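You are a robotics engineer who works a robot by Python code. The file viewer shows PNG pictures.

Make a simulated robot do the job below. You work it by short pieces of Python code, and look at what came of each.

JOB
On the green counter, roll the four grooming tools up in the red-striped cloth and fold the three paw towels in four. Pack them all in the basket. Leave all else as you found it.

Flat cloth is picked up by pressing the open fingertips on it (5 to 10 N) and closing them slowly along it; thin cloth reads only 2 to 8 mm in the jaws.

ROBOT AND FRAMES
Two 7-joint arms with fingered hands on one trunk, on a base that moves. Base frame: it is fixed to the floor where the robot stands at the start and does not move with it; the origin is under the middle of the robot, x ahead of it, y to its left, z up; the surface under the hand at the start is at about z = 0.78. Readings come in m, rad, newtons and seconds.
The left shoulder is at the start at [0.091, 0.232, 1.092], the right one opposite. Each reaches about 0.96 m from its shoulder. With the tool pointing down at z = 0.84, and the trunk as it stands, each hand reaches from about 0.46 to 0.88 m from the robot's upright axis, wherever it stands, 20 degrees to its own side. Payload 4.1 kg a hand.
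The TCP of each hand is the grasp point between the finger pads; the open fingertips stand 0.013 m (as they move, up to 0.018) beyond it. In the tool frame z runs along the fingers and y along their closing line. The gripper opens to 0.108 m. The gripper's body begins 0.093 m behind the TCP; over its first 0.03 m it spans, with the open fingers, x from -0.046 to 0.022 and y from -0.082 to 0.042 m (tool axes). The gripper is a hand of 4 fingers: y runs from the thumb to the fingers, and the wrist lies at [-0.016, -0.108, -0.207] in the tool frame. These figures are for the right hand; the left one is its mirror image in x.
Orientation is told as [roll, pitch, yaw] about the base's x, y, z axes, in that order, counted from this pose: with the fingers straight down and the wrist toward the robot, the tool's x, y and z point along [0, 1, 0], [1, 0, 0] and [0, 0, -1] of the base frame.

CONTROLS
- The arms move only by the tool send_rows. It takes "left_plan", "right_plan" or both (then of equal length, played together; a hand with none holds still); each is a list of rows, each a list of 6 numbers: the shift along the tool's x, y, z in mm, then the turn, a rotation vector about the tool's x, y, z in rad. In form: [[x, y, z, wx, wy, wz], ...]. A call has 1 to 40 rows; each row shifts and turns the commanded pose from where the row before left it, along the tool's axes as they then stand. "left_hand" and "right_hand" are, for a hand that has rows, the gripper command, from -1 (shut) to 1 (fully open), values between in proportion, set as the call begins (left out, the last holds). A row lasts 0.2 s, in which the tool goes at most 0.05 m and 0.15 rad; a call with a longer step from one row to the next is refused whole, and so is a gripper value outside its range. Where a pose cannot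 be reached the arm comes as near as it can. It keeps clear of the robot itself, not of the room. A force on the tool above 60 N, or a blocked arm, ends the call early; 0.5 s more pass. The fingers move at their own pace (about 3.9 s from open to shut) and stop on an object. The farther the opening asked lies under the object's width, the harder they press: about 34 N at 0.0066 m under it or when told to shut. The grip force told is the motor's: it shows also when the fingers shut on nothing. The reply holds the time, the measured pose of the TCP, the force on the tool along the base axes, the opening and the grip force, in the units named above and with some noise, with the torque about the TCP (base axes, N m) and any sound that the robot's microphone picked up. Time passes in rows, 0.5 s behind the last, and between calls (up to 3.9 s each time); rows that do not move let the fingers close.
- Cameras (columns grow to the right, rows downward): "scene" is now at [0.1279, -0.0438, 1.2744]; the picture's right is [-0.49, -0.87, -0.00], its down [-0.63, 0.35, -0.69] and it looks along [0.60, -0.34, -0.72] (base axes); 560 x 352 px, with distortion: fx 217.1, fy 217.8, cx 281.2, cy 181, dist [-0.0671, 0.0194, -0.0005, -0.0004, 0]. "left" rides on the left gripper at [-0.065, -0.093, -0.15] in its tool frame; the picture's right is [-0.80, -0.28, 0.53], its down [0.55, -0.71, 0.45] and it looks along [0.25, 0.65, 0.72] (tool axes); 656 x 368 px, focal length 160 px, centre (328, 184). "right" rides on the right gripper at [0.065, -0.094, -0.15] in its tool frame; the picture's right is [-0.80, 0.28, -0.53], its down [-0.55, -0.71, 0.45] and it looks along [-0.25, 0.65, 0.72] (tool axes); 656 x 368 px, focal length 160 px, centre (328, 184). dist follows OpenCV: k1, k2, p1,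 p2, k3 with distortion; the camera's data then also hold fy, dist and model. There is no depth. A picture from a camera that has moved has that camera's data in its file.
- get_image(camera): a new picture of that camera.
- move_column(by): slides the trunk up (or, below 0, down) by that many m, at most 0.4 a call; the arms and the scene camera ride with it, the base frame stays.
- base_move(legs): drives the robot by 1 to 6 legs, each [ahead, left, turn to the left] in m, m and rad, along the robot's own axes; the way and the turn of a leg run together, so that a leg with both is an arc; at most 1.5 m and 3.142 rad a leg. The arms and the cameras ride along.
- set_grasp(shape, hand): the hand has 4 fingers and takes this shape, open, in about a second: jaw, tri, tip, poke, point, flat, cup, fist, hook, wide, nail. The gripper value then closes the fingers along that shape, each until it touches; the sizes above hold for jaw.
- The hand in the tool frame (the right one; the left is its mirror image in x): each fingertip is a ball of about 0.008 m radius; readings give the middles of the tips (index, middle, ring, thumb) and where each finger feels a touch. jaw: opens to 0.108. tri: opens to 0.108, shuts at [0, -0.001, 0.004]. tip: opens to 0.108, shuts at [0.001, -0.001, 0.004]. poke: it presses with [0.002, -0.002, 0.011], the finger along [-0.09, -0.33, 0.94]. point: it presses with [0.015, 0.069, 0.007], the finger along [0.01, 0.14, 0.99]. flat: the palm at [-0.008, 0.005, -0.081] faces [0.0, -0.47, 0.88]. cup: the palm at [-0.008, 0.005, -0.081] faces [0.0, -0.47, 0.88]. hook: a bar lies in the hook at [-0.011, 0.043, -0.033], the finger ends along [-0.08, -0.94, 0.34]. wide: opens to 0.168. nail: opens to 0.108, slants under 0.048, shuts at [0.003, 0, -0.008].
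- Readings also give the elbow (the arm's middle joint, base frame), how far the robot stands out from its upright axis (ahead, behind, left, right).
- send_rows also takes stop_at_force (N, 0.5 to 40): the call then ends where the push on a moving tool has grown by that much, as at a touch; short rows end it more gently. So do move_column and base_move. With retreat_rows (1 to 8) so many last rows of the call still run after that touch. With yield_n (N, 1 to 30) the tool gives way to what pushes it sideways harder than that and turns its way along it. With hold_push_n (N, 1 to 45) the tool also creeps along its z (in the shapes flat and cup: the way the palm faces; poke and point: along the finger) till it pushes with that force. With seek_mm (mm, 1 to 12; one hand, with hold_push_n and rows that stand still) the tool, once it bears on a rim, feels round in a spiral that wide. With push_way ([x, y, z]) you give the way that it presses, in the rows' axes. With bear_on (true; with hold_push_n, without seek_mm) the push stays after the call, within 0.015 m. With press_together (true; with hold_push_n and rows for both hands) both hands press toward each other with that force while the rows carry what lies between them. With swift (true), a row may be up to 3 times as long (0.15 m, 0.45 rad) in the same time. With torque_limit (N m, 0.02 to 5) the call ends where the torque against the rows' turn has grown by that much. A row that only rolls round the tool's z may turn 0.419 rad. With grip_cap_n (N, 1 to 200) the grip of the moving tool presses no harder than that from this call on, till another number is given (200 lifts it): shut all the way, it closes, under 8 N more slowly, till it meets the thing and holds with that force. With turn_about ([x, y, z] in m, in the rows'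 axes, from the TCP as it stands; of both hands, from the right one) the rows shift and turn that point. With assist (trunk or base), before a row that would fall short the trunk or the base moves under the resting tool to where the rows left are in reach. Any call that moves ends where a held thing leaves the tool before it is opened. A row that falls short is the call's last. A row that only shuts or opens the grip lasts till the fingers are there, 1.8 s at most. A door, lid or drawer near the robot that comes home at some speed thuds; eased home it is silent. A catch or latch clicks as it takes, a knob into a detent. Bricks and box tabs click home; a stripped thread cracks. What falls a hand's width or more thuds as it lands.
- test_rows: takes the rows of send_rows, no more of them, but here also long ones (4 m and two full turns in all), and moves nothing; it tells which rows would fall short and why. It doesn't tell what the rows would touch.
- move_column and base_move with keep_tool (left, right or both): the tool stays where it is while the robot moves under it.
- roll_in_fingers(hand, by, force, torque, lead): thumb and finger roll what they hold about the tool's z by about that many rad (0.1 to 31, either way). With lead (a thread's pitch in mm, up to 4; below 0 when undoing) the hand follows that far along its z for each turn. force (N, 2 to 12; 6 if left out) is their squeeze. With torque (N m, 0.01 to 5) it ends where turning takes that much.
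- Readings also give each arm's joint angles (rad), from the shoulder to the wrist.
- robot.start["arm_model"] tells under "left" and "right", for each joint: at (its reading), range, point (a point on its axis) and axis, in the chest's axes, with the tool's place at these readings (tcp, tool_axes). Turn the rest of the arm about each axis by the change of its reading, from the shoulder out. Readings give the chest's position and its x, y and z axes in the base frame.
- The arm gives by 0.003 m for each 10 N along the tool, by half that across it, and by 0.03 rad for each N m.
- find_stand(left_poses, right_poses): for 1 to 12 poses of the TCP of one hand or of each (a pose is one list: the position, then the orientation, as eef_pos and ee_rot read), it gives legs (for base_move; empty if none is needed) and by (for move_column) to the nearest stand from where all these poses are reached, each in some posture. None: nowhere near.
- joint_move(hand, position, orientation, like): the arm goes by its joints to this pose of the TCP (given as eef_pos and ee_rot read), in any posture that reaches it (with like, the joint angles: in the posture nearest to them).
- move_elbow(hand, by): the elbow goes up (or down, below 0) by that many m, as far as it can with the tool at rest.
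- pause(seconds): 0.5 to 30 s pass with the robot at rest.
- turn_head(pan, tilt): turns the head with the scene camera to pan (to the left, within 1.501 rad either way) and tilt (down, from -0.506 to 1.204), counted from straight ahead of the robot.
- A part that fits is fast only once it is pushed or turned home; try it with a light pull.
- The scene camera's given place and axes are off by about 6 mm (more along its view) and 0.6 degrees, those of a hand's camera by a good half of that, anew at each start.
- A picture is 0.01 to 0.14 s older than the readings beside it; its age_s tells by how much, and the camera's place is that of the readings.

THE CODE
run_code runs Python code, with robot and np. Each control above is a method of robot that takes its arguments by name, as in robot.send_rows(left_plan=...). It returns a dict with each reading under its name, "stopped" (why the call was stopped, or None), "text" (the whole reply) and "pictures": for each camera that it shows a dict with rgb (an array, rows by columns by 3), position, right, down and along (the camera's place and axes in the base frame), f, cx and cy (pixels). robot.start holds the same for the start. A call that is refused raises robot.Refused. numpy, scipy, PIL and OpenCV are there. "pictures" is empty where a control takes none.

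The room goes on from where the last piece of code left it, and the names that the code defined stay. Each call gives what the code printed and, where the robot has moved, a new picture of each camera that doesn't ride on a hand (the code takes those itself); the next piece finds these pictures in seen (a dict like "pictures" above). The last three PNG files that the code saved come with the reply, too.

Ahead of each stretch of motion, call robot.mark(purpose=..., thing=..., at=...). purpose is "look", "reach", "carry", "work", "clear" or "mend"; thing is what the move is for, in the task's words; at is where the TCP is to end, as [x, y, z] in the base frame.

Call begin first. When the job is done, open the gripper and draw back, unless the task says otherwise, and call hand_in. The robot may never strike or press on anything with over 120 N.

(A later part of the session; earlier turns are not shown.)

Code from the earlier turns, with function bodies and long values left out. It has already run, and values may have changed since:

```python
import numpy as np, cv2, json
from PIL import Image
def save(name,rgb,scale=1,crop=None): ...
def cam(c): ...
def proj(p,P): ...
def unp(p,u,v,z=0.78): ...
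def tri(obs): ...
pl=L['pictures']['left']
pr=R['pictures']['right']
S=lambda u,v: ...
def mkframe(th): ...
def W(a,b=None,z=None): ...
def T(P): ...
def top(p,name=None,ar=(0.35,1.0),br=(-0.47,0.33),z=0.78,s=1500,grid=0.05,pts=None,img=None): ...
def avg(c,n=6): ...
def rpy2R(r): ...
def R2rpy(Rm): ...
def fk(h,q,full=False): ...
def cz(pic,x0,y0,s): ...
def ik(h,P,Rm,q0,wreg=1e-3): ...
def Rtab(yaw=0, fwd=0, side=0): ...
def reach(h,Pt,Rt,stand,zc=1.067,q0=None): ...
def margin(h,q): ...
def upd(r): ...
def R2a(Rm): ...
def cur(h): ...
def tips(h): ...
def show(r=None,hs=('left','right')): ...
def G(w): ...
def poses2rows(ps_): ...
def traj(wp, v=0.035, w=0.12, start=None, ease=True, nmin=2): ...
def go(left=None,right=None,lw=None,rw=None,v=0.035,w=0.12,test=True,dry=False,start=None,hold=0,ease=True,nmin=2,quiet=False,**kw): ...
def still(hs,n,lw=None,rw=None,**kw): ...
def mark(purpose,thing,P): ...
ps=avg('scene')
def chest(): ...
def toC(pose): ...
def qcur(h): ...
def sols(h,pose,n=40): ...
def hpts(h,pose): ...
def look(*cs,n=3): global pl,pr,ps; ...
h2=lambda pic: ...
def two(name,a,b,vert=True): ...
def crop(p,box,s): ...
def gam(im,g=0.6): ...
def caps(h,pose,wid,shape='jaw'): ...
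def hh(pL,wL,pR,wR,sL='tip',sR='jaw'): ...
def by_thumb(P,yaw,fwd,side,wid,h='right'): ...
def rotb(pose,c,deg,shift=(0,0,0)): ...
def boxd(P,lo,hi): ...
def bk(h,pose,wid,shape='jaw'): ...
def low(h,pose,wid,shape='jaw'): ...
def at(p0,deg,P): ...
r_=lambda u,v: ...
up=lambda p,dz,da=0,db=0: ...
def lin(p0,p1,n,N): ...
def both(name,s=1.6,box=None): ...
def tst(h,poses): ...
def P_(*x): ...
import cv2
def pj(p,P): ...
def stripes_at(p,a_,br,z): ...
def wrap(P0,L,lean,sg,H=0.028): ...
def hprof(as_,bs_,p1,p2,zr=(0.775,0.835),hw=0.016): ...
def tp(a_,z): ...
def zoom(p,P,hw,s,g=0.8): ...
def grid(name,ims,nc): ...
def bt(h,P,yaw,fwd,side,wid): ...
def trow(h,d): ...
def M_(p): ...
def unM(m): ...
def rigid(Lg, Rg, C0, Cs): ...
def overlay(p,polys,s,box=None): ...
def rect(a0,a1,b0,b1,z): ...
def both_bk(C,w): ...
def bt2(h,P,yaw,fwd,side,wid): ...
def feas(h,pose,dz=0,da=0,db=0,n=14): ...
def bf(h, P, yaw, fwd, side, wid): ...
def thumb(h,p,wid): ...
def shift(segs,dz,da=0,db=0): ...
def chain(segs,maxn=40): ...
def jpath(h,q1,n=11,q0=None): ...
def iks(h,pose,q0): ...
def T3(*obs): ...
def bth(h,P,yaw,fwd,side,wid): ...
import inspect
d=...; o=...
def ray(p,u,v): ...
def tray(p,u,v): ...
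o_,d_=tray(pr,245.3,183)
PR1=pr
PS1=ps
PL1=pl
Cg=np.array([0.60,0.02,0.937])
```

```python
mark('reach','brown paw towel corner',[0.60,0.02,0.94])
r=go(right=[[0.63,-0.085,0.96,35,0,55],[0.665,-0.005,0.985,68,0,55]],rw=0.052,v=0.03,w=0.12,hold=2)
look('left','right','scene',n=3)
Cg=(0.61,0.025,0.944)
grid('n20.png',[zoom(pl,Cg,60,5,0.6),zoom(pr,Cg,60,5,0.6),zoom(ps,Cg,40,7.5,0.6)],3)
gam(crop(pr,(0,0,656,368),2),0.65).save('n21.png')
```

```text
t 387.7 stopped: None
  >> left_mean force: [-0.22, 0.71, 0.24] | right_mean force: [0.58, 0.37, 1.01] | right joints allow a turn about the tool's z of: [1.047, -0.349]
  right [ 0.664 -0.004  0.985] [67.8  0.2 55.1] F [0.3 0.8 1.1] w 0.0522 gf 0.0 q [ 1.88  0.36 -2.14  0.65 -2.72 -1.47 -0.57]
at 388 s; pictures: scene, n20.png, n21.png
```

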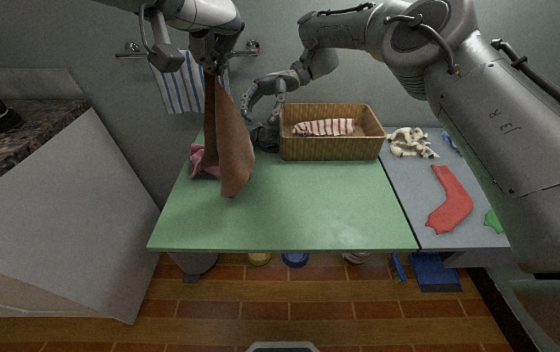

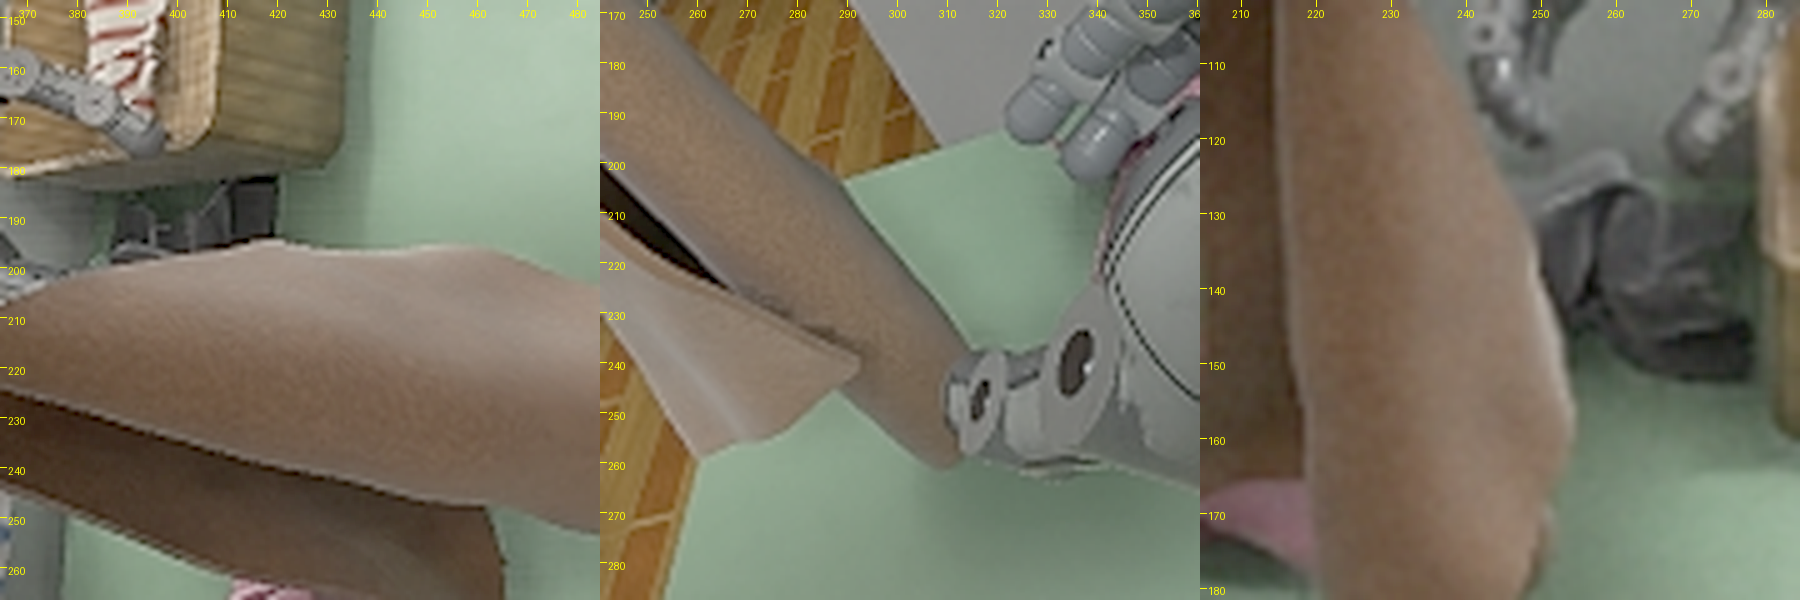

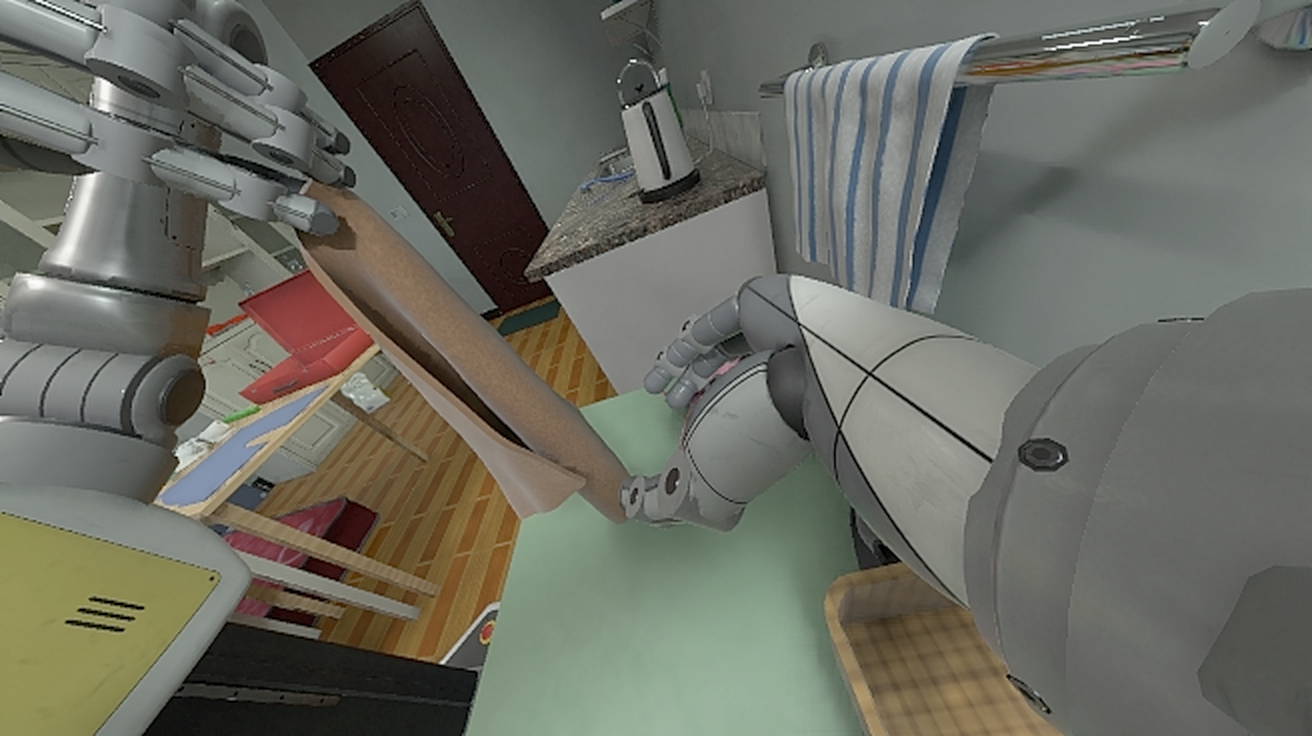

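```python
Cc=T3((pr,292.5,240),(PR1,246.4,186))
Cc2=T3((pr,292.5,240),(pl,418,195.5))
# middle ridge, edge points
T3((pr,260.5,259),(PR1,211,267))
T3((pr,275,255),(PR1,233,235))
T3((pr,308,261),(PR1,269,222))
print(tips('right'))
for y_,f_,s_ in [(68,0,55),(75,0,55),(80,0,50),(85,0,50)]:
    R_=Rtab(y_,f_,s_); print((y_,f_,s_),R_.round(2).T.tolist())
```

```text
[0.598 0.006 0.948] [[-0.3, -0.3], [0.5, 0.1]]
[0.608 0.002 0.961] [[1.2, -3.7], [1.8, -2.1]]
[0.495 0.031 0.893] [[-2.2, -2.2], [5.0, -0.4]]
[0.538 0.02  0.905] [[-1.1, -1.2], [2.1, 0.0]]
[0.586 0.012 0.869] [[-0.1, -0.1], [0.1, 0.0]]
[[ 0.669  0.03   0.991]
 [ 0.679  0.026  0.975]
 [ 0.692  0.022  0.962]
 [ 0.65  -0.036  0.981]]
(68, 0, 55) [[-0.53, 0.21, 0.82], [0.37, 0.93, 0.0], [-0.76, 0.31, -0.57]]
(75, 0, 55) [[-0.55, 0.15, 0.82], [0.26, 0.97, 0.0], [-0.79, 0.21, -0.57]]
(80, 0, 50) [[-0.63, 0.11, 0.77], [0.17, 0.98, 0.0], [-0.75, 0.13, -0.64]]
(85, 0, 50) [[-0.64, 0.06, 0.77], [0.09, 1.0, 0.0], [-0.76, 0.07, -0.64]]
at 388 s; pictures: none, as the robot has not moved
```

```python
look('right','scene',n=4)
zoom(pr,(0.59,0.01,0.98),70,7,0.6).save('n22.png')
def section(lines,z,name,ar=(0.48,0.68),br=(-0.06,0.16),s=4000,pts=[]):
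    im=np.full((int((ar[1]-ar[0])*s),int((br[1]-br[0])*s),3),255,np.uint8)
    px=lambda q:(int((br[1]-q[1])*s),int((ar[1]-q[0])*s))
    for x in np.arange(ar[0],ar[1],0.02): cv2.line(im,px((x,br[0])),px((x,br[1])),(220,220,220),1); cv2.putText(im,'%.2f'%x,(2,px((x,0))[1]),0,0.4,(0,0,0),1)
    for x in np.arange(br[0],br[1],0.02): cv2.line(im,px((ar[0],x)),px((ar[1],x)),(220,220,220),1); cv2.putText(im,'%.2f'%x,(px((0,x))[0],12),0,0.4,(0,0,0),1)
    for p,uv,c in lines:
        uv=np.array(uv,float); Q=np.concatenate([np.linspace(uv[i],uv[i+1],20) for i in range(len(uv)-1)]); L=[]
        for u_,v_ in Q:
            o,d=tray(p,u_,v_)
            if d[2]<-0.02: L.append(o+d*(z-o[2])/d[2])
        for i in range(len(L)-1): cv2.line(im,px(L[i]),px(L[i+1]),c,1,cv2.LINE_AA)
    for q in pts: cv2.circle(im,px(q),5,(0,0,0),1)
    Image.fromarray(im).save(name)
section([(pr,[(253,168),(290,203),(315,236)],(255,0,0)),(pr,[(241,200),(270,228),(287,246),(307,261)],(255,120,0)),(pr,[(241,210),(268,227),(292,240)],(200,0,200)),
 (PR1,[(150,130),(200,168),(245,197),(268,215)],(0,0,255)),(PS1,[(238,110),(246,130),(252,157),(250,168)],(0,150,0)),(PL1,[(385,199),(411,199),(430,202),(452,200),(490,204)],(0,180,180))],0.95,'n23.png',pts=[Cc])
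```

```text
at 388 s; pictures: n22.png, n23.png
```

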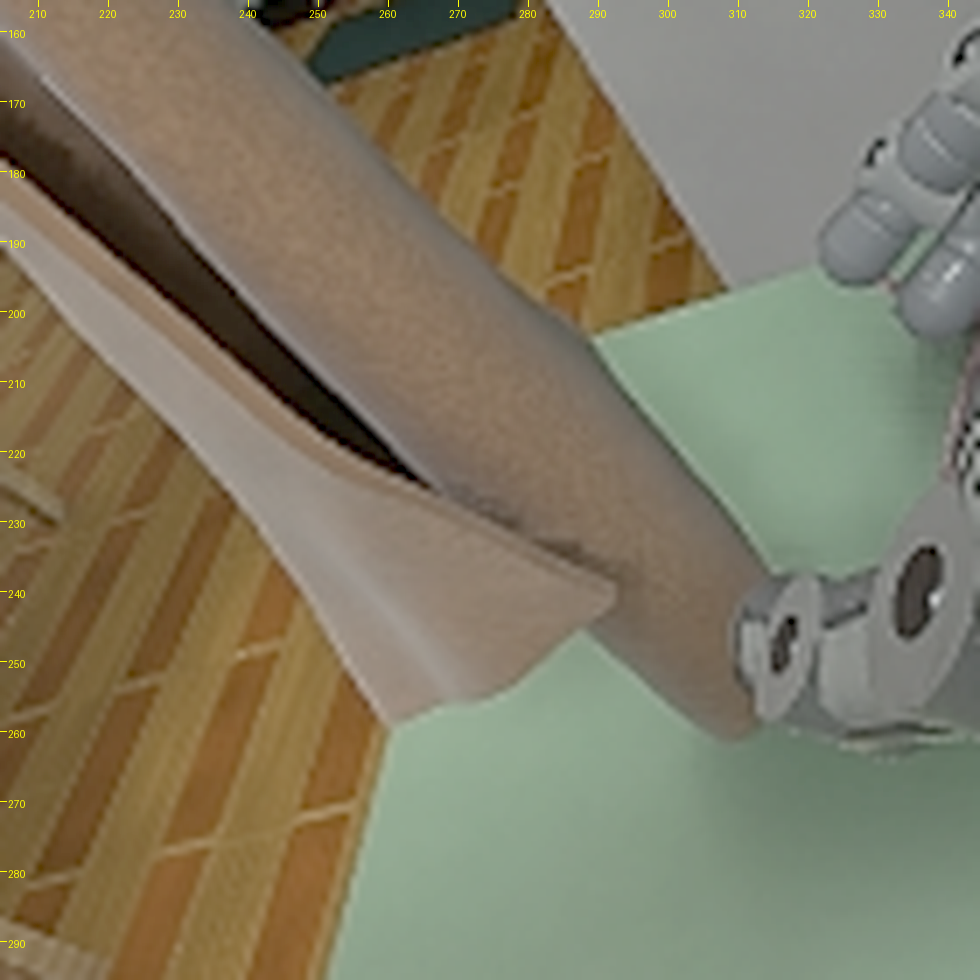

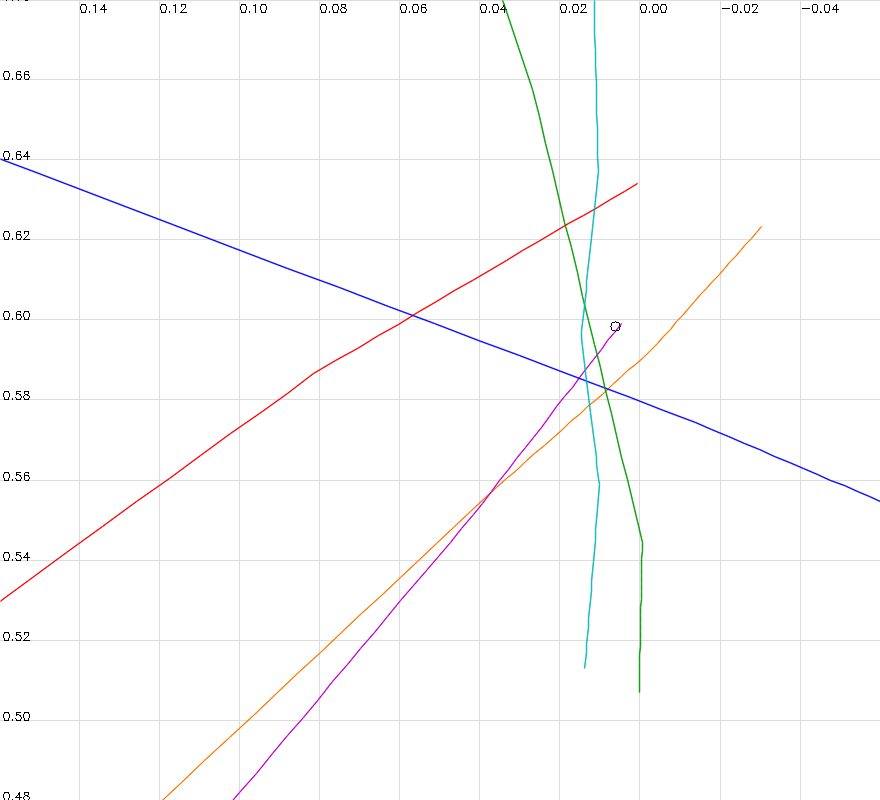

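```python
Cc=np.array([0.599,0.005,0.949]); ang=(77,0,55); R_=Rtab(*ang)
Pf=Cc+0.018*R_[:,0]+0.019*R_[:,2]; Pf[1]=0.0215
g_=bf('right',Pf,*ang,0.030); pre=np.r_[g_[:3]-0.045*R_[:,2]+[0,0.008,0],ang]
print(g_.round(3),pre.round(3),thumb('right',g_,0.03))
t_,_=chain([dict(right=[pre,g_])]); print(t_)
print(hh(cur('left'),0,g_,0.03,'jaw','jaw'))
if t_.split(' ',1)[1].startswith('every'):
    mark('reach','brown paw towel corner',g_)
    r=go(right=[pre,g_],rw=0.030,v=0.013,w=0.08,hold=2)
    look('left','right','scene',n=1)
    grid('n24.png',[zoom(pl,Cc,50,6,0.6),zoom(pr,Cc,50,6,0.6),zoom(ps,Cc,30,10,0.6)],3)
```

```text
[ 0.572 -0.002  0.955 77.     0.    55.   ] [ 0.608 -0.002  0.981 77.     0.    55.   ] [ 0.565 -0.024  0.952]
3 every row is in reach
(np.float64(0.1245), np.int64(2), np.int64(3))
t 390.6 stopped: None
  >> left_mean force: [-0.4, 0.86, 0.49] | right_mean force: [0.53, 1.51, 1.38] | right joints allow a turn about the tool's z of: [1.047, -0.873]
  right [ 0.571 -0.002  0.955] [76.9 -0.1 54.9] F [-0.1  1.7  1.3] w 0.0281 gf 0.2 q [ 1.98  0.45 -2.17  1.09 -2.7  -1.32 -0.77]
at 392 s; pictures: scene, n24.png
```

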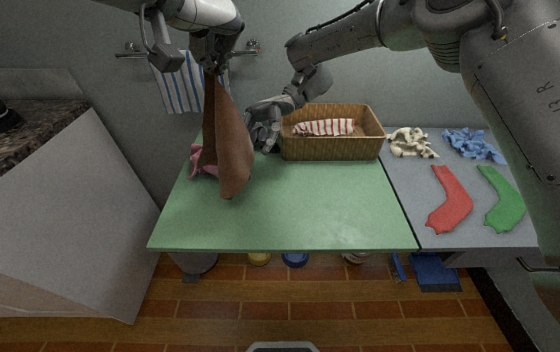

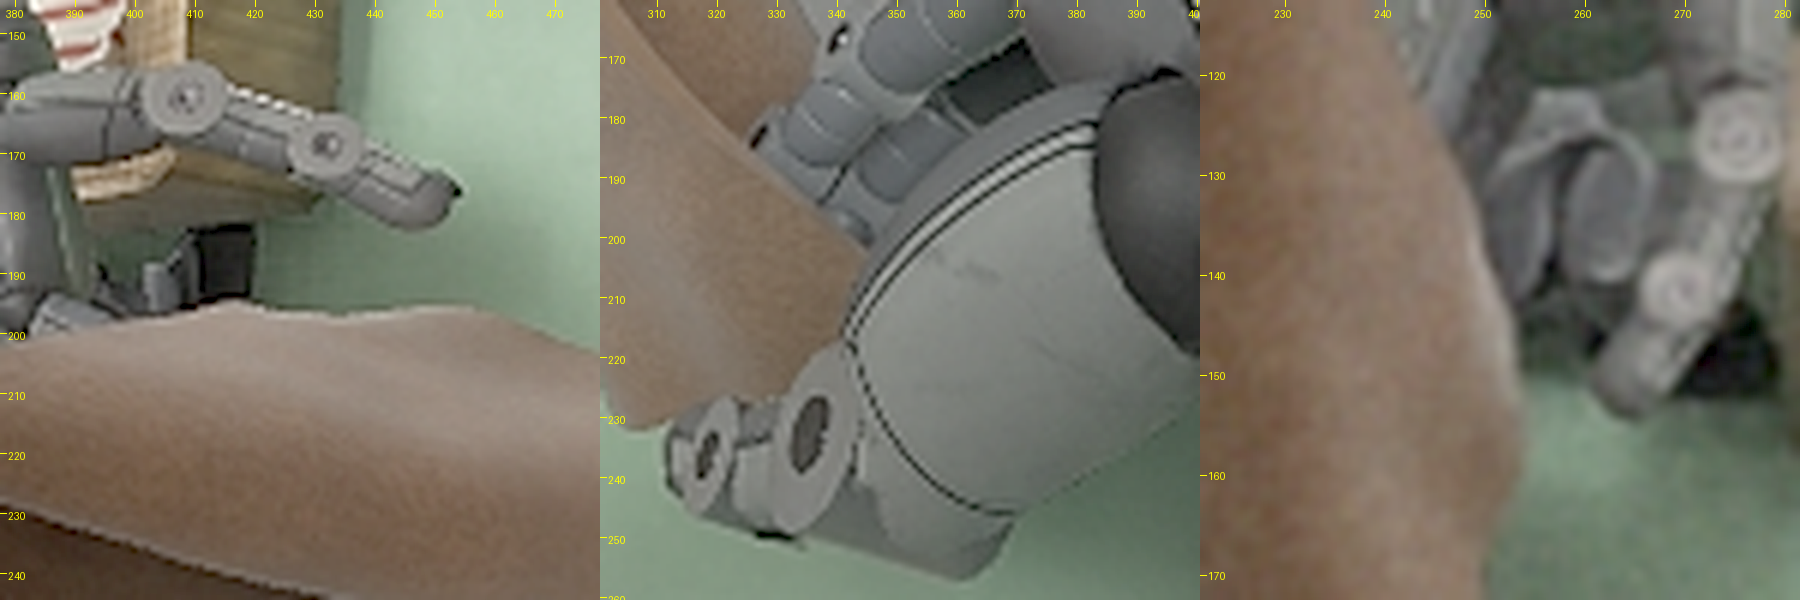

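```python
mark('reach','brown paw towel corner',cur('right'))
r=upd(robot.send_rows(right_plan=[[0,1.5,0.3,0,0,0]]*5+[[0.]*6]*2,right_hand=-1,grip_cap_n=20)); show(r,['right'])
look('left','right','scene',n=1)
grid('n25.png',[zoom(pl,Cc,50,6,0.6),zoom(pr,Cc,50,6,0.6),zoom(ps,Cc,30,10,0.6)],3)
```

```text
t 394.1 stopped: None
  >> left_mean force: [-0.38, 0.81, 0.45] | right_mean force: [0.32, 0.56, 2.07] | right joints allow a turn about the tool's z of: [1.047, -0.873]
  right [0.572 0.005 0.955] [76.9 -0.1 54.9] F [0.1 0.7 2.2] w 0.0 gf 19.9 q [ 1.98  0.44 -2.16  1.08 -2.7  -1.31 -0.76]
at 396 s; pictures: scene, n25.png
```

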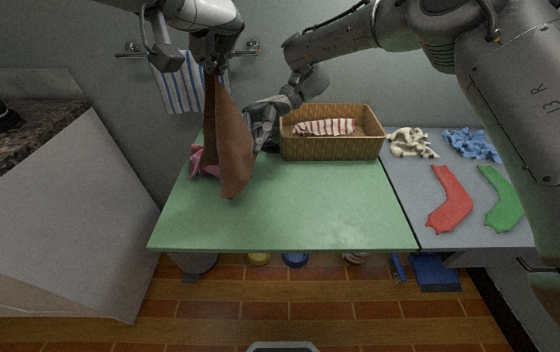

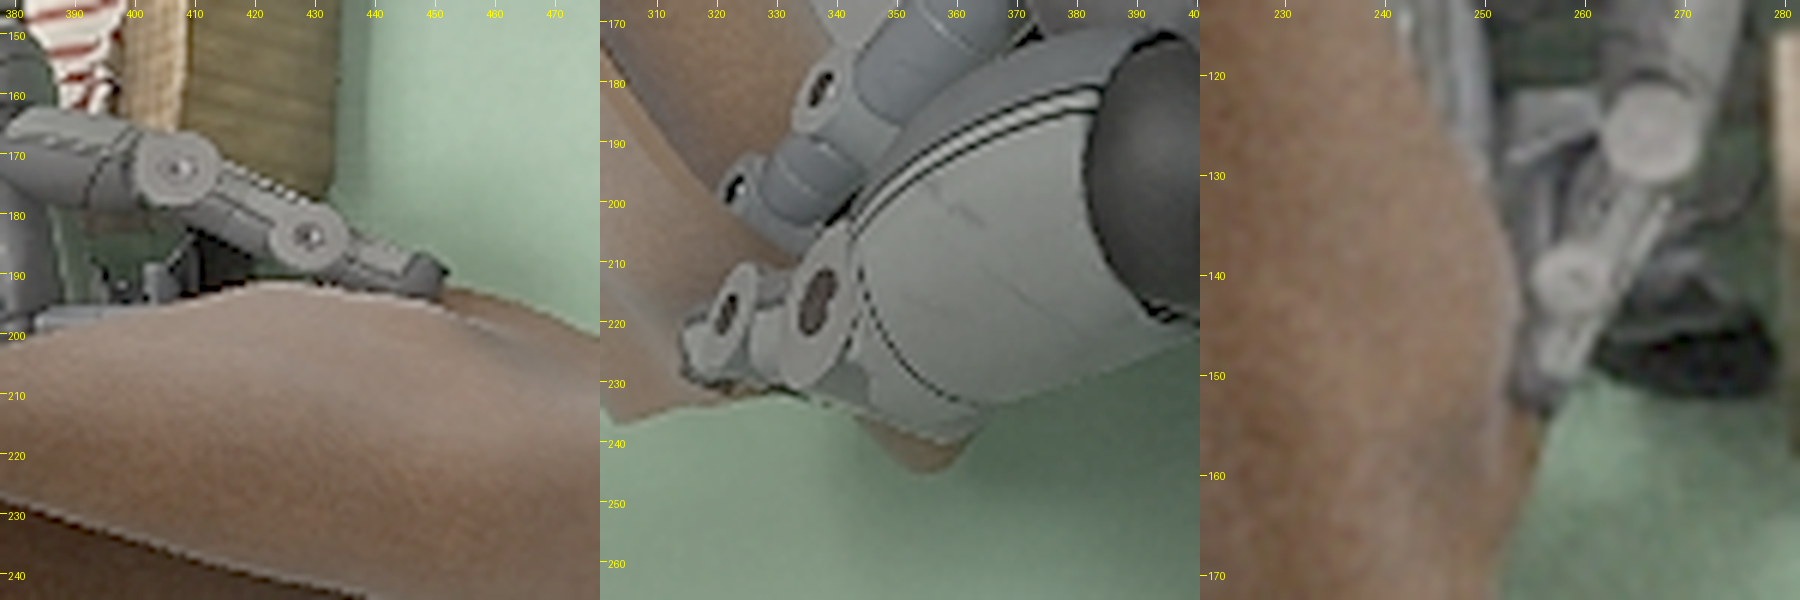

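```python
Lw=[[0.555,0.045,1.115,-30,10,20],[0.545,0.026,1.075,-8,10,0]]
Rw=[[0.565,-0.095,1.0,42,4,34],[0.545,-0.166,1.075,8,10,0]]
t_,outs=chain([dict(left=Lw,right=Rw,v=0.025,w=0.1)]); print(t_)
o=outs[0]
print([round(float(np.linalg.norm(l[:3]-r_[:3])),3) for l,r_ in zip(o['left'],o['right'])])
print([float(hh(l,0,r_,0,'jaw','jaw')[0]) for l,r_ in zip(o['left'],o['right'])])
```

```text
17 right hand would fall short: row 13, 14, 15, 16, 17 (row 13: joint 3, 5 at its end ; short by 0.006 m and 0.052 rad; another posture of the arm reaches the last pose) || segs of rows: 00000000000000000
[0.196, 0.192, 0.188, 0.186, 0.184, 0.183, 0.182, 0.182, 0.181, 0.181, 0.182, 0.183, 0.184, 0.185, 0.187, 0.188, 0.19, 0.192]
[0.1236, 0.1179, 0.1148, 0.1141, 0.1154, 0.1181, 0.1218, 0.1252, 0.1267, 0.1282, 0.1303, 0.1328, 0.1338, 0.1197, 0.1048, 0.089, 0.0729, 0.0565]
at 396 s; pictures: scene
```

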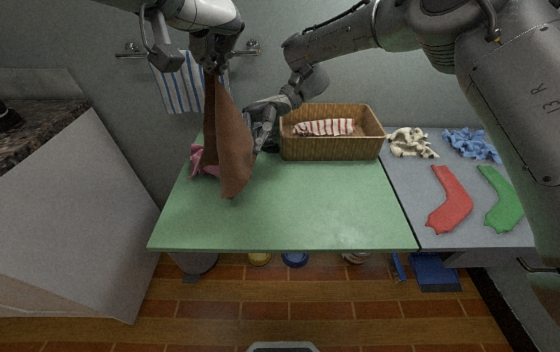

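```python
cands={
'a':([[0.558,0.047,1.125,-35,10,26],[0.553,0.038,1.10,-22,10,14],[0.545,0.026,1.075,-8,10,0]],[[0.575,-0.07,0.98,35,0,55],[0.56,-0.13,1.02,5,2,48],[0.545,-0.166,1.075,8,10,0]]),
'b':([[0.558,0.047,1.125,-35,10,26],[0.553,0.038,1.10,-22,10,14],[0.545,0.026,1.075,-8,10,0]],[[0.575,-0.07,0.98,35,0,55],[0.56,-0.13,1.02,-10,2,50],[0.545,-0.166,1.075,8,10,0]]),
'c':([[0.558,0.047,1.125,-35,10,26],[0.553,0.038,1.10,-22,10,14],[0.545,0.026,1.075,-8,10,0]],[[0.575,-0.07,0.98,35,10,55],[0.56,-0.13,1.02,10,20,45],[0.545,-0.166,1.075,8,10,0]]),
'd':([[0.558,0.047,1.125,-35,10,26],[0.553,0.038,1.10,-22,10,14],[0.545,0.026,1.075,-8,10,0]],[[0.575,-0.07,0.98,35,-10,50],[0.56,-0.13,1.02,10,-10,35],[0.545,-0.166,1.075,8,10,0]]),
'e':([[0.558,0.047,1.125,-35,10,26],[0.553,0.038,1.10,-22,10,14],[0.545,0.026,1.075,-8,10,0]],[[0.575,-0.07,0.98,35,0,62],[0.56,-0.13,1.02,0,10,60],[0.545,-0.166,1.075,8,10,0]]),
}
for k,(Lw,Rw) in cands.items():
    t_,outs=chain([dict(left=Lw,right=Rw,v=0.025,w=0.12)]); o=outs[0]
    print(k,t_[:230],max(round(float(np.linalg.norm(l[:3]-r_[:3])),3) for l,r_ in list(zip(o['left'],o['right']))[1:]))
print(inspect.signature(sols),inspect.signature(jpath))
print([ (j['range']) for j in robot.start['arm_model']['right']['joints']] if 'joints' in robot.start['arm_model']['right'] else robot.start['arm_model']['right'])
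```

```text
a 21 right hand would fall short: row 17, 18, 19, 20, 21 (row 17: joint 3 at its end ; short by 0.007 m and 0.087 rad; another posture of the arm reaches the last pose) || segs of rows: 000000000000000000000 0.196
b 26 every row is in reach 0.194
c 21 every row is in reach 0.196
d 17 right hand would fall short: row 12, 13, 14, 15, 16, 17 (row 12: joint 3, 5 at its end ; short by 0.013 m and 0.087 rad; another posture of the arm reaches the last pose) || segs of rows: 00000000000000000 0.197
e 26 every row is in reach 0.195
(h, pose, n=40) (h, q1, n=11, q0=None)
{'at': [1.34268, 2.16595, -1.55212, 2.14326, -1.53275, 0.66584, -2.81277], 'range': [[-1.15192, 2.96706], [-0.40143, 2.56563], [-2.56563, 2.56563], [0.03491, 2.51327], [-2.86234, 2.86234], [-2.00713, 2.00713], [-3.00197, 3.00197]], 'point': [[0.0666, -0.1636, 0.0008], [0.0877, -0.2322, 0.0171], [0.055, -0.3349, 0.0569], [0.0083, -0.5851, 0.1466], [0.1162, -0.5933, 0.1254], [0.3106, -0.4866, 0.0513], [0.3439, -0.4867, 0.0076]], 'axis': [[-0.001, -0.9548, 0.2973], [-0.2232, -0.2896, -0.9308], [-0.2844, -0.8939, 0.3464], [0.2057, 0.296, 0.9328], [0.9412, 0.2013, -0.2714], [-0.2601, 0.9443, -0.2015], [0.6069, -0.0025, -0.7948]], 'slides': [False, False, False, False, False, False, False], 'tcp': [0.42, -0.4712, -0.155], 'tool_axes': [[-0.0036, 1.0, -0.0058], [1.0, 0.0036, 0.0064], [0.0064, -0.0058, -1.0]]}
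at 396 s; pictures: scene
```

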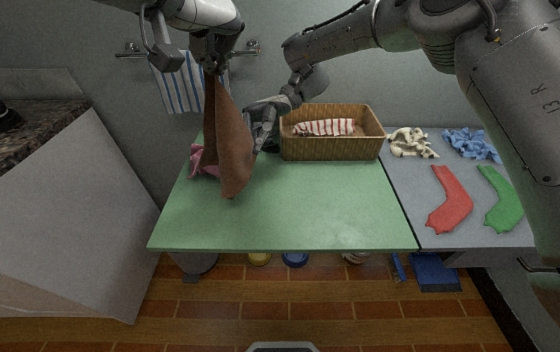

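```python
Lw=[[0.558,0.047,1.125,-35,10,26],[0.553,0.038,1.10,-22,12,14],[0.545,0.026,1.075,-8,12,0]]
Rw=[[0.575,-0.07,0.98,35,12,55],[0.56,-0.13,1.02,10,23,44],[0.545,-0.166,1.075,8,12,0]]
t_,outs=chain([dict(left=Lw,right=Rw,v=0.025,w=0.12),dict(left=[[0.66,0.026,0.9,-8,12,0]],right=[[0.66,-0.166,0.9,8,12,0]])]); print(t_)
if t_.split(' ',1)[1].startswith('every'):
    mark('work','brown paw towel',Rw[-1])
    r=go(left=Lw,right=Rw,v=0.025,w=0.12,hold=4)
    look('left','right','scene',n=2)
    both('n26.png',1.5)
    gam(crop(ps,(150,20,410,280),4),0.7).save('n27.png')
```

```text
26 every row is in reach
t 402.1 stopped: None
  >> left_mean force: [-0.04, 0.43, -0.37] | right_mean force: [-0.22, 0.92, -0.87] | left joints allow a turn about the tool's z of: [0.698, -5.585] | right joints allow a turn about the tool's z of: [5.585, -0.698]
  left [0.545 0.026 1.075] [-8.3 12.1  0.2] F [-0.2  0.4 -0.3] w 0.0 gf 20.2 q [ 2.17  1.18 -1.59  2.13 -1.77  1.17 -1.76]
  right [ 0.546 -0.166  1.074] [ 8.1 12.1  0.3] F [-0.7  0.4 -1.1] w 0.0 gf 20.4 q [ 1.96  1.19 -1.33  2.13 -1.82  1.32 -1.8 ]
at 403 s; pictures: scene, n26.png, n27.png
```

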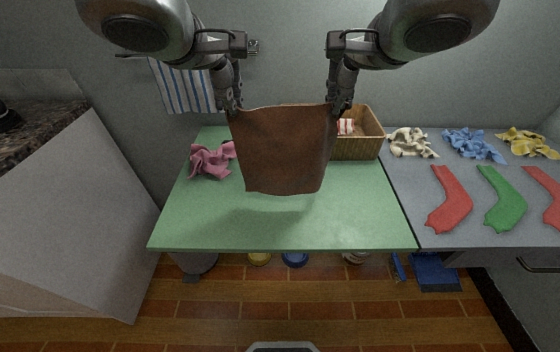

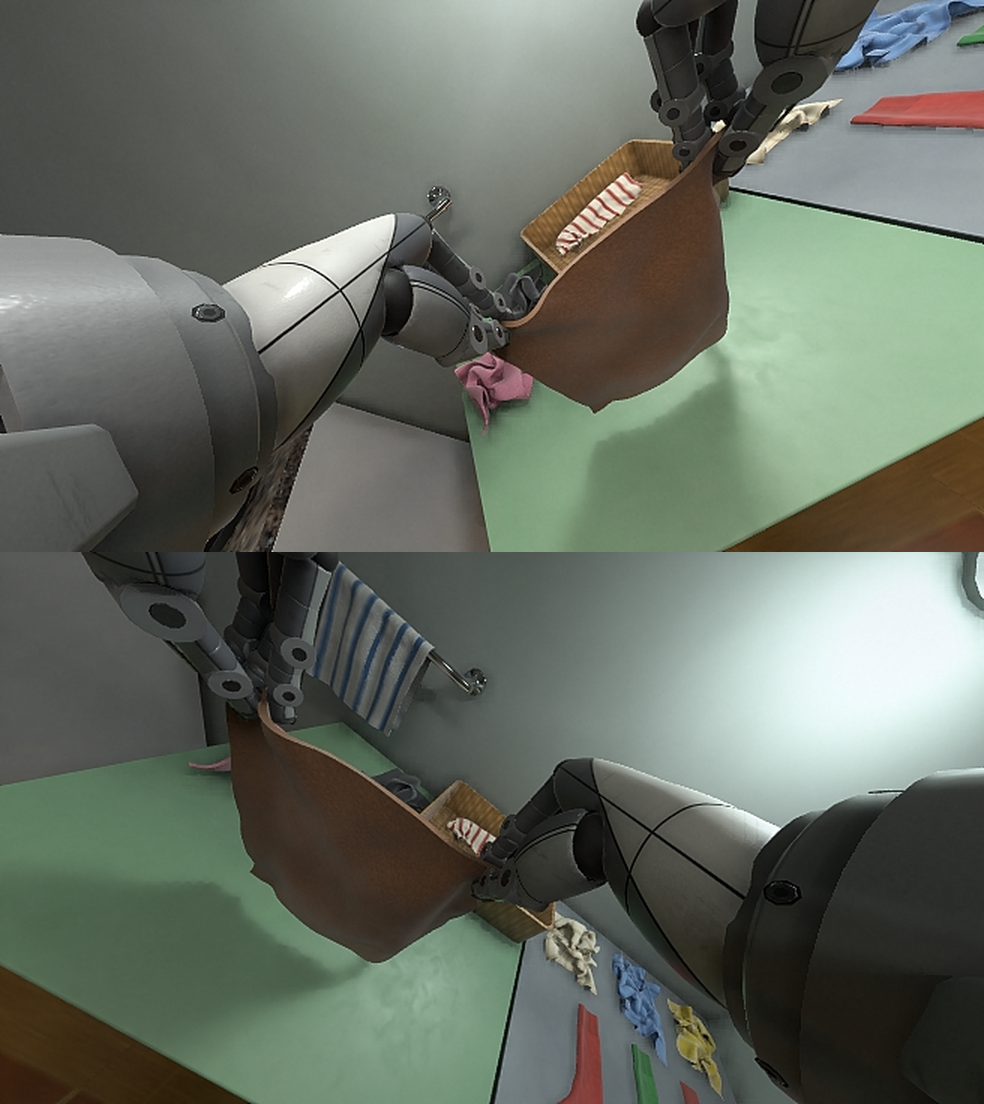

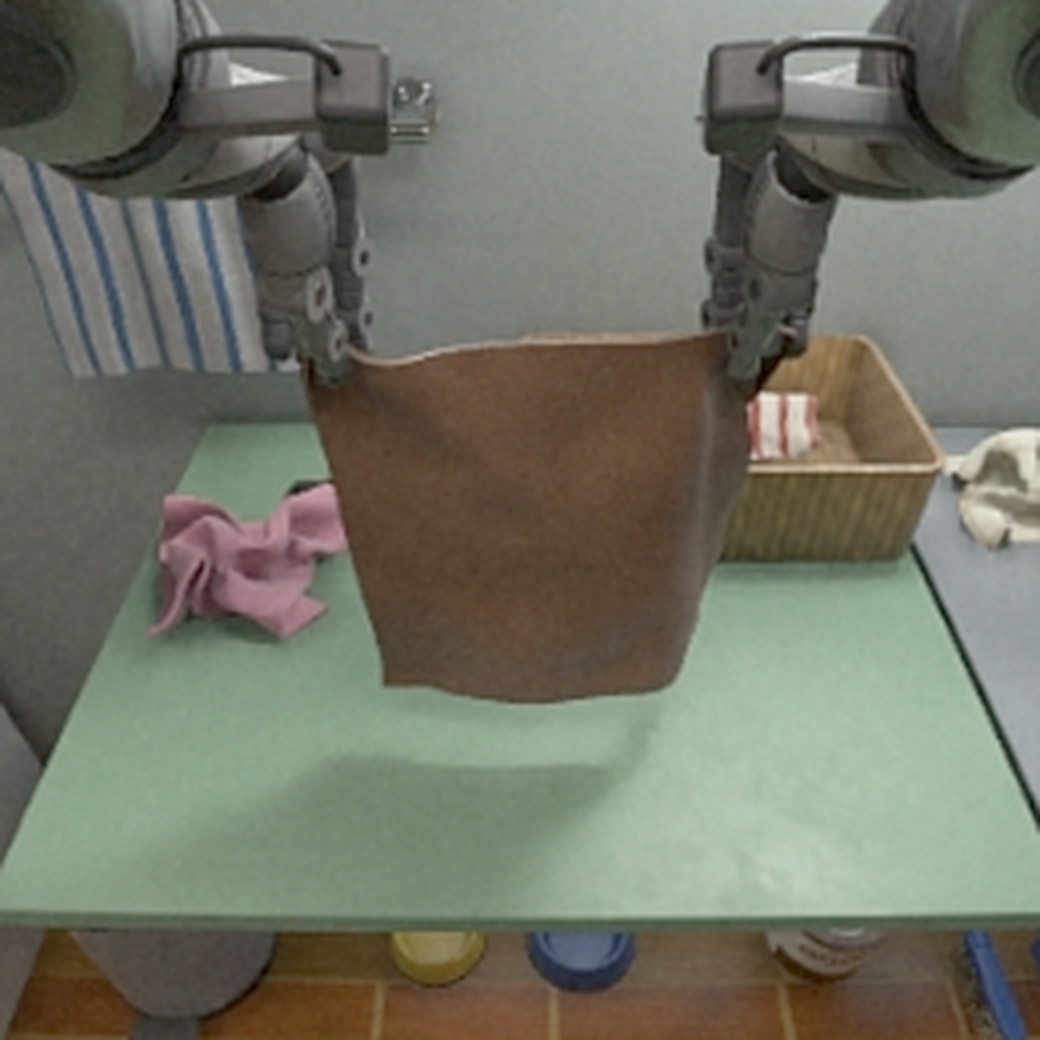

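```python
look('left','right','scene',n=4)
grid('n28.png',[zoom(pl,(0.55,-0.09,0.9),70,5,0.6),zoom(pr,(0.55,-0.09,0.9),80,4.4,0.6)],2)
T3((pl,397,275),(pr,167,212),(ps,246,191))
T3((pl,484,222),(pr,250,273),(ps,318,191))
```

```text
[0.542 0.031 0.838] [[-0.3, -0.0], [1.1, 3.4], [-1.7, -1.3]]
[ 0.536 -0.156  0.839] [[1.4, -2.0], [2.1, 2.5], [-3.8, 0.3]]
at 403 s; pictures: n28.png
```

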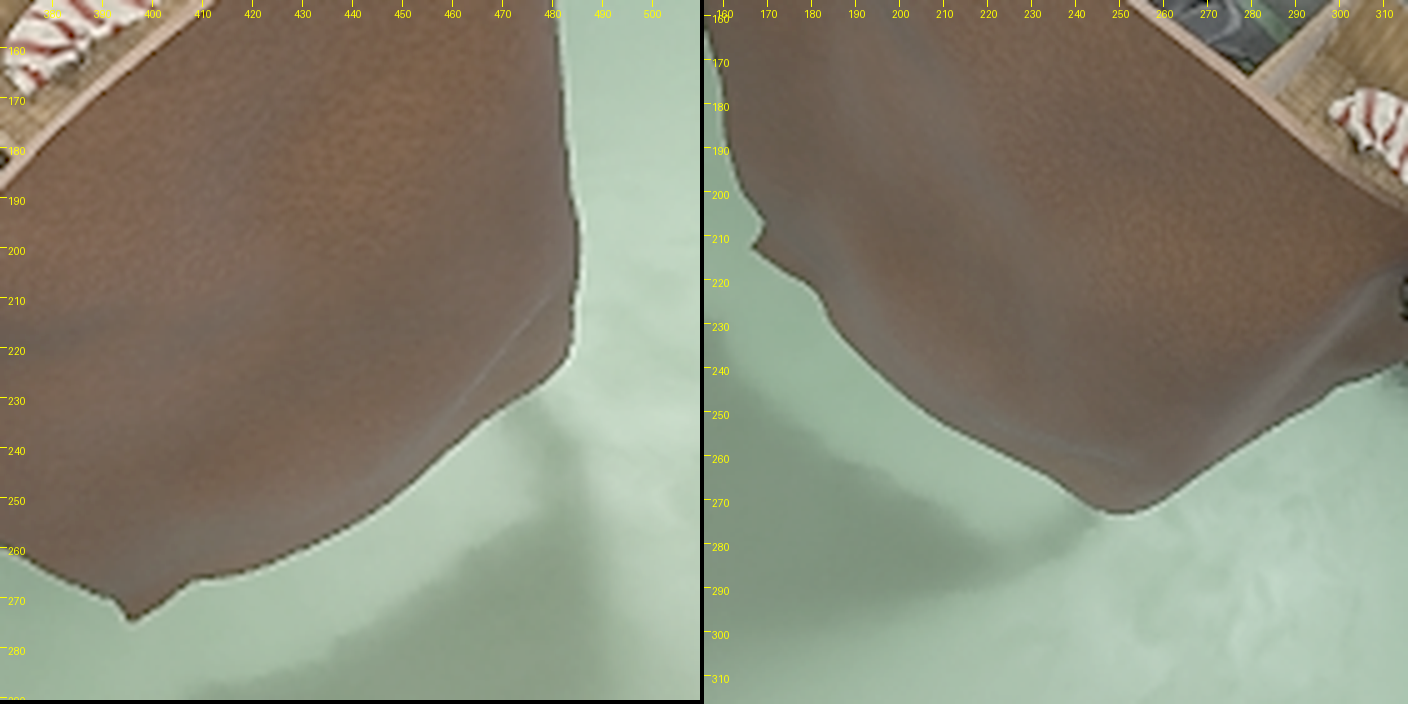

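```python
Lp=[0.52,0.031,1.045,-10,12,0]; Rp=[0.52,-0.170,1.045,-18,12,-4]
print(hh(Lp,0,Rp,0,'jaw','jaw'))
t_,outs=chain([dict(left=[Lp],right=[Rp])]); print(t_)
if t_.split(' ',1)[1].startswith('every') and hh(Lp,0,Rp,0,'jaw','jaw')[0]>0.015:
    mark('work','brown paw towel',Rp)
    r=go(left=[Lp],right=[Rp],v=0.02,w=0.1,hold=5)
    look('left','right','scene',n=2)
    grid('n29.png',[zoom(pl,(0.53,-0.08,0.92),110,3.2,0.6),zoom(pr,(0.53,-0.08,0.92),110,3.2,0.6),zoom(ps,(0.53,-0.08,0.92),80,4.4,0.6)],3)
```

```text
(np.float64(0.0186), np.int64(17), np.int64(17))
4 every row is in reach
t 405.5 stopped: None
  >> left_mean force: [-2.21, -1.43, 0.62] | right_mean force: [0.83, 0.37, 0.37] | left joints allow a turn about the tool's z of: [0.698, -0.873] | right joints allow a turn about the tool's z of: [4.887, -1.222]
  left [0.52  0.031 1.044] [-9.6 12.1  0.1] F [-1.5 -2.4  0.7] w 0.0 gf 20.3 q [ 2.16  1.2  -1.61  2.25 -1.84  1.16 -1.67]
  right [ 0.52  -0.17   1.046] [-17.7  11.9  -4.4] F [0.6 0.6 0.3] w 0.0 gf 20.3 q [ 2.06  0.94 -1.42  2.13 -1.79  1.75 -1.3 ]
at 406 s; pictures: scene
```

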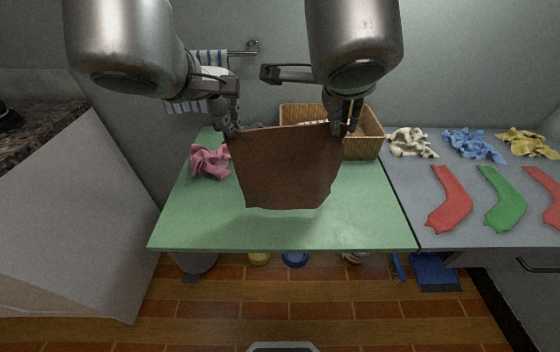

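```python
look('left','right','scene',n=3)
grid('m30.png',[zoom(pl,(0.53,-0.08,0.92),110,3.2,0.6),zoom(pr,(0.53,-0.08,0.92),110,3.2,0.6)],2)
zoom(ps,(0.53,-0.08,0.92),80,5.5,0.6).save('m31.png')
```

```text
at 406 s; pictures: m30.png, m31.png
```

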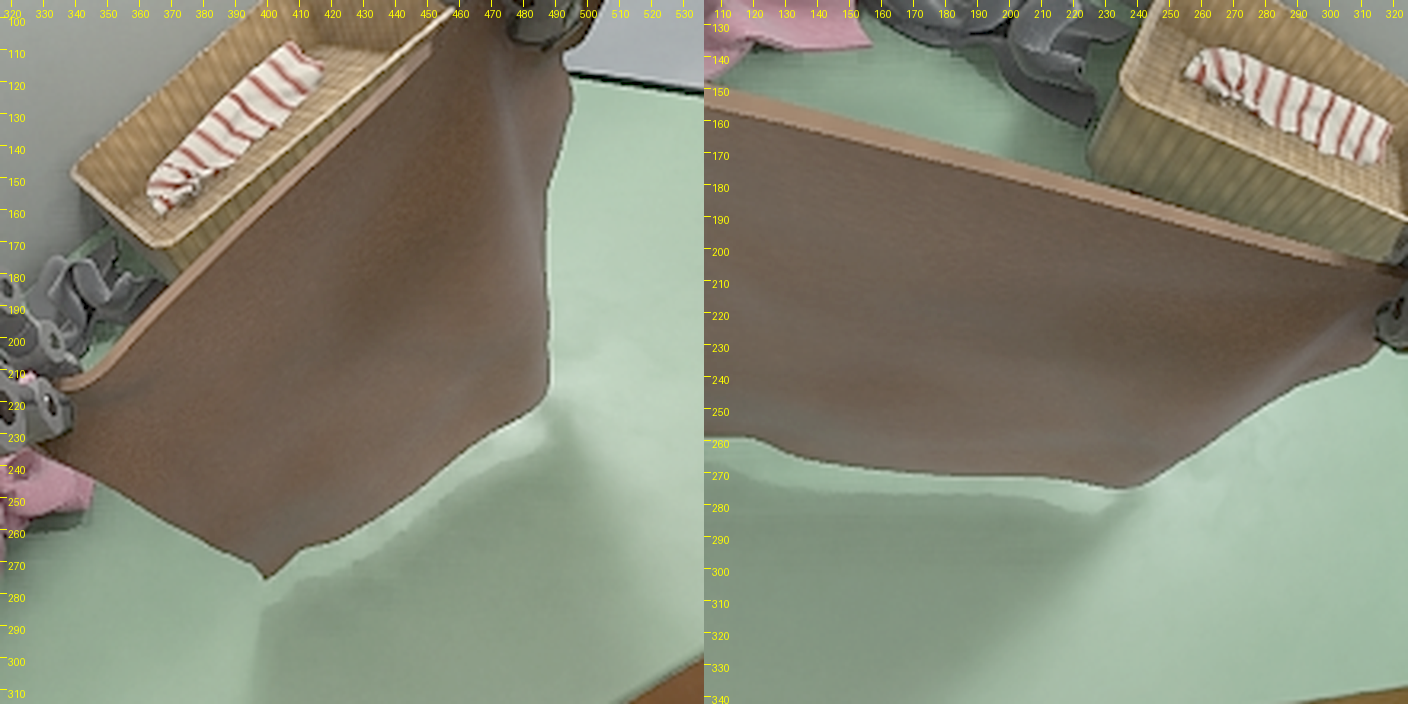

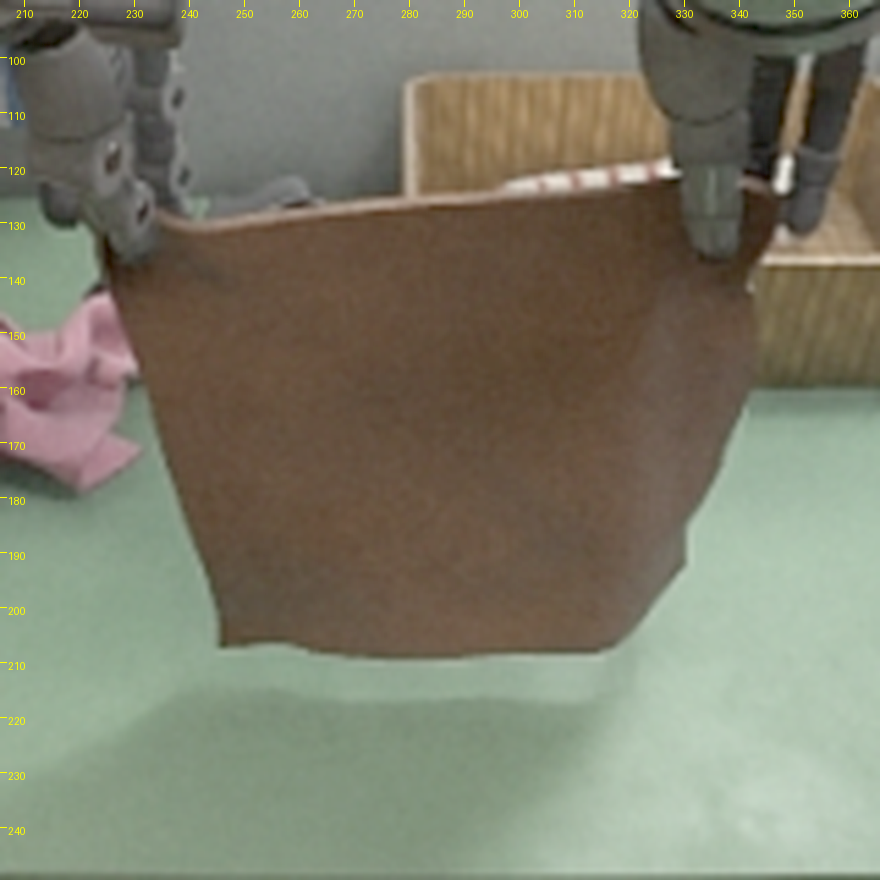

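```python
print(T(unp(ps,330,192,0.808)),T(unp(ps,245.5,207,0.808)))
def two_h(path,bl,br):
    L=[[p[0],bl+p[2],p[1],p[3],p[5],0] for p in path]; R=[[p[0],br+p[2],p[1],p[4],p[5],0] for p in path]; return L,R
path=[(0.53,1.024,0.0,-8,-14,12),(0.585,0.997,0.012,-6,-10,10),(0.635,0.948,0.015,-4,-6,8),(0.686,0.896,0.015,-3,-2,8)]
Lw,Rw=two_h(path,0.030,-0.168)
print([float(hh(l,0,r_,0,'jaw','jaw')[0]) for l,r_ in zip(Lw,Rw)],bk('right',Rw[-1],0))
L2,R2=two_h([(0.63,0.865,0.015,-3,0,20),(0.565,0.812,0.015,-3,2,35)],0.030,-0.168)
t_,outs=chain([dict(left=Lw,right=Rw),dict(left=L2,right=R2)]); print(t_)
if t_.split(' ',1)[1].startswith('every'):
    mark('work','brown paw towel',Rw[-1])
    r=go(left=Lw,right=Rw,v=0.018,w=0.1,hold=2)
    look('left','right','scene',n=3)
    both('m32.png',1.5)
    top(ps,'m33.png',ar=(0.42,0.76),br=(-0.26,0.14),s=2400,z=0.784,grid=0.02)
```

```text
[ 0.561 -0.208  0.808] [0.507 0.028 0.808]
[0.0214, 0.0222, 0.0236, 0.0285] 0.0189
10 every row is in reach
t 410.4 stopped: None
  >> left_mean force: [-1.31, 0.66, 0.09] | right_mean force: [-1.18, 0.76, -1.41] | left joints allow a turn about the tool's z of: [0.524, -5.411] | right joints allow a turn about the tool's z of: [5.236, -0.873]
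  left [0.685 0.044 0.896] [-3.3  8.  -0. ] F [-1.4 -0.1  0.1] w 0.0 gf 19.6 q [ 1.84  0.96 -1.75  1.79 -2.07  0.95 -1.71]
  right [ 0.686 -0.153  0.896] [-2.3  8.2  0.2] F [-1.4  0.  -1.5] w 0.0 gf 19.8 q [ 1.7   0.89 -1.53  1.78 -2.13  1.2  -1.67]
at 410 s; pictures: scene, m32.png, m33.png
```

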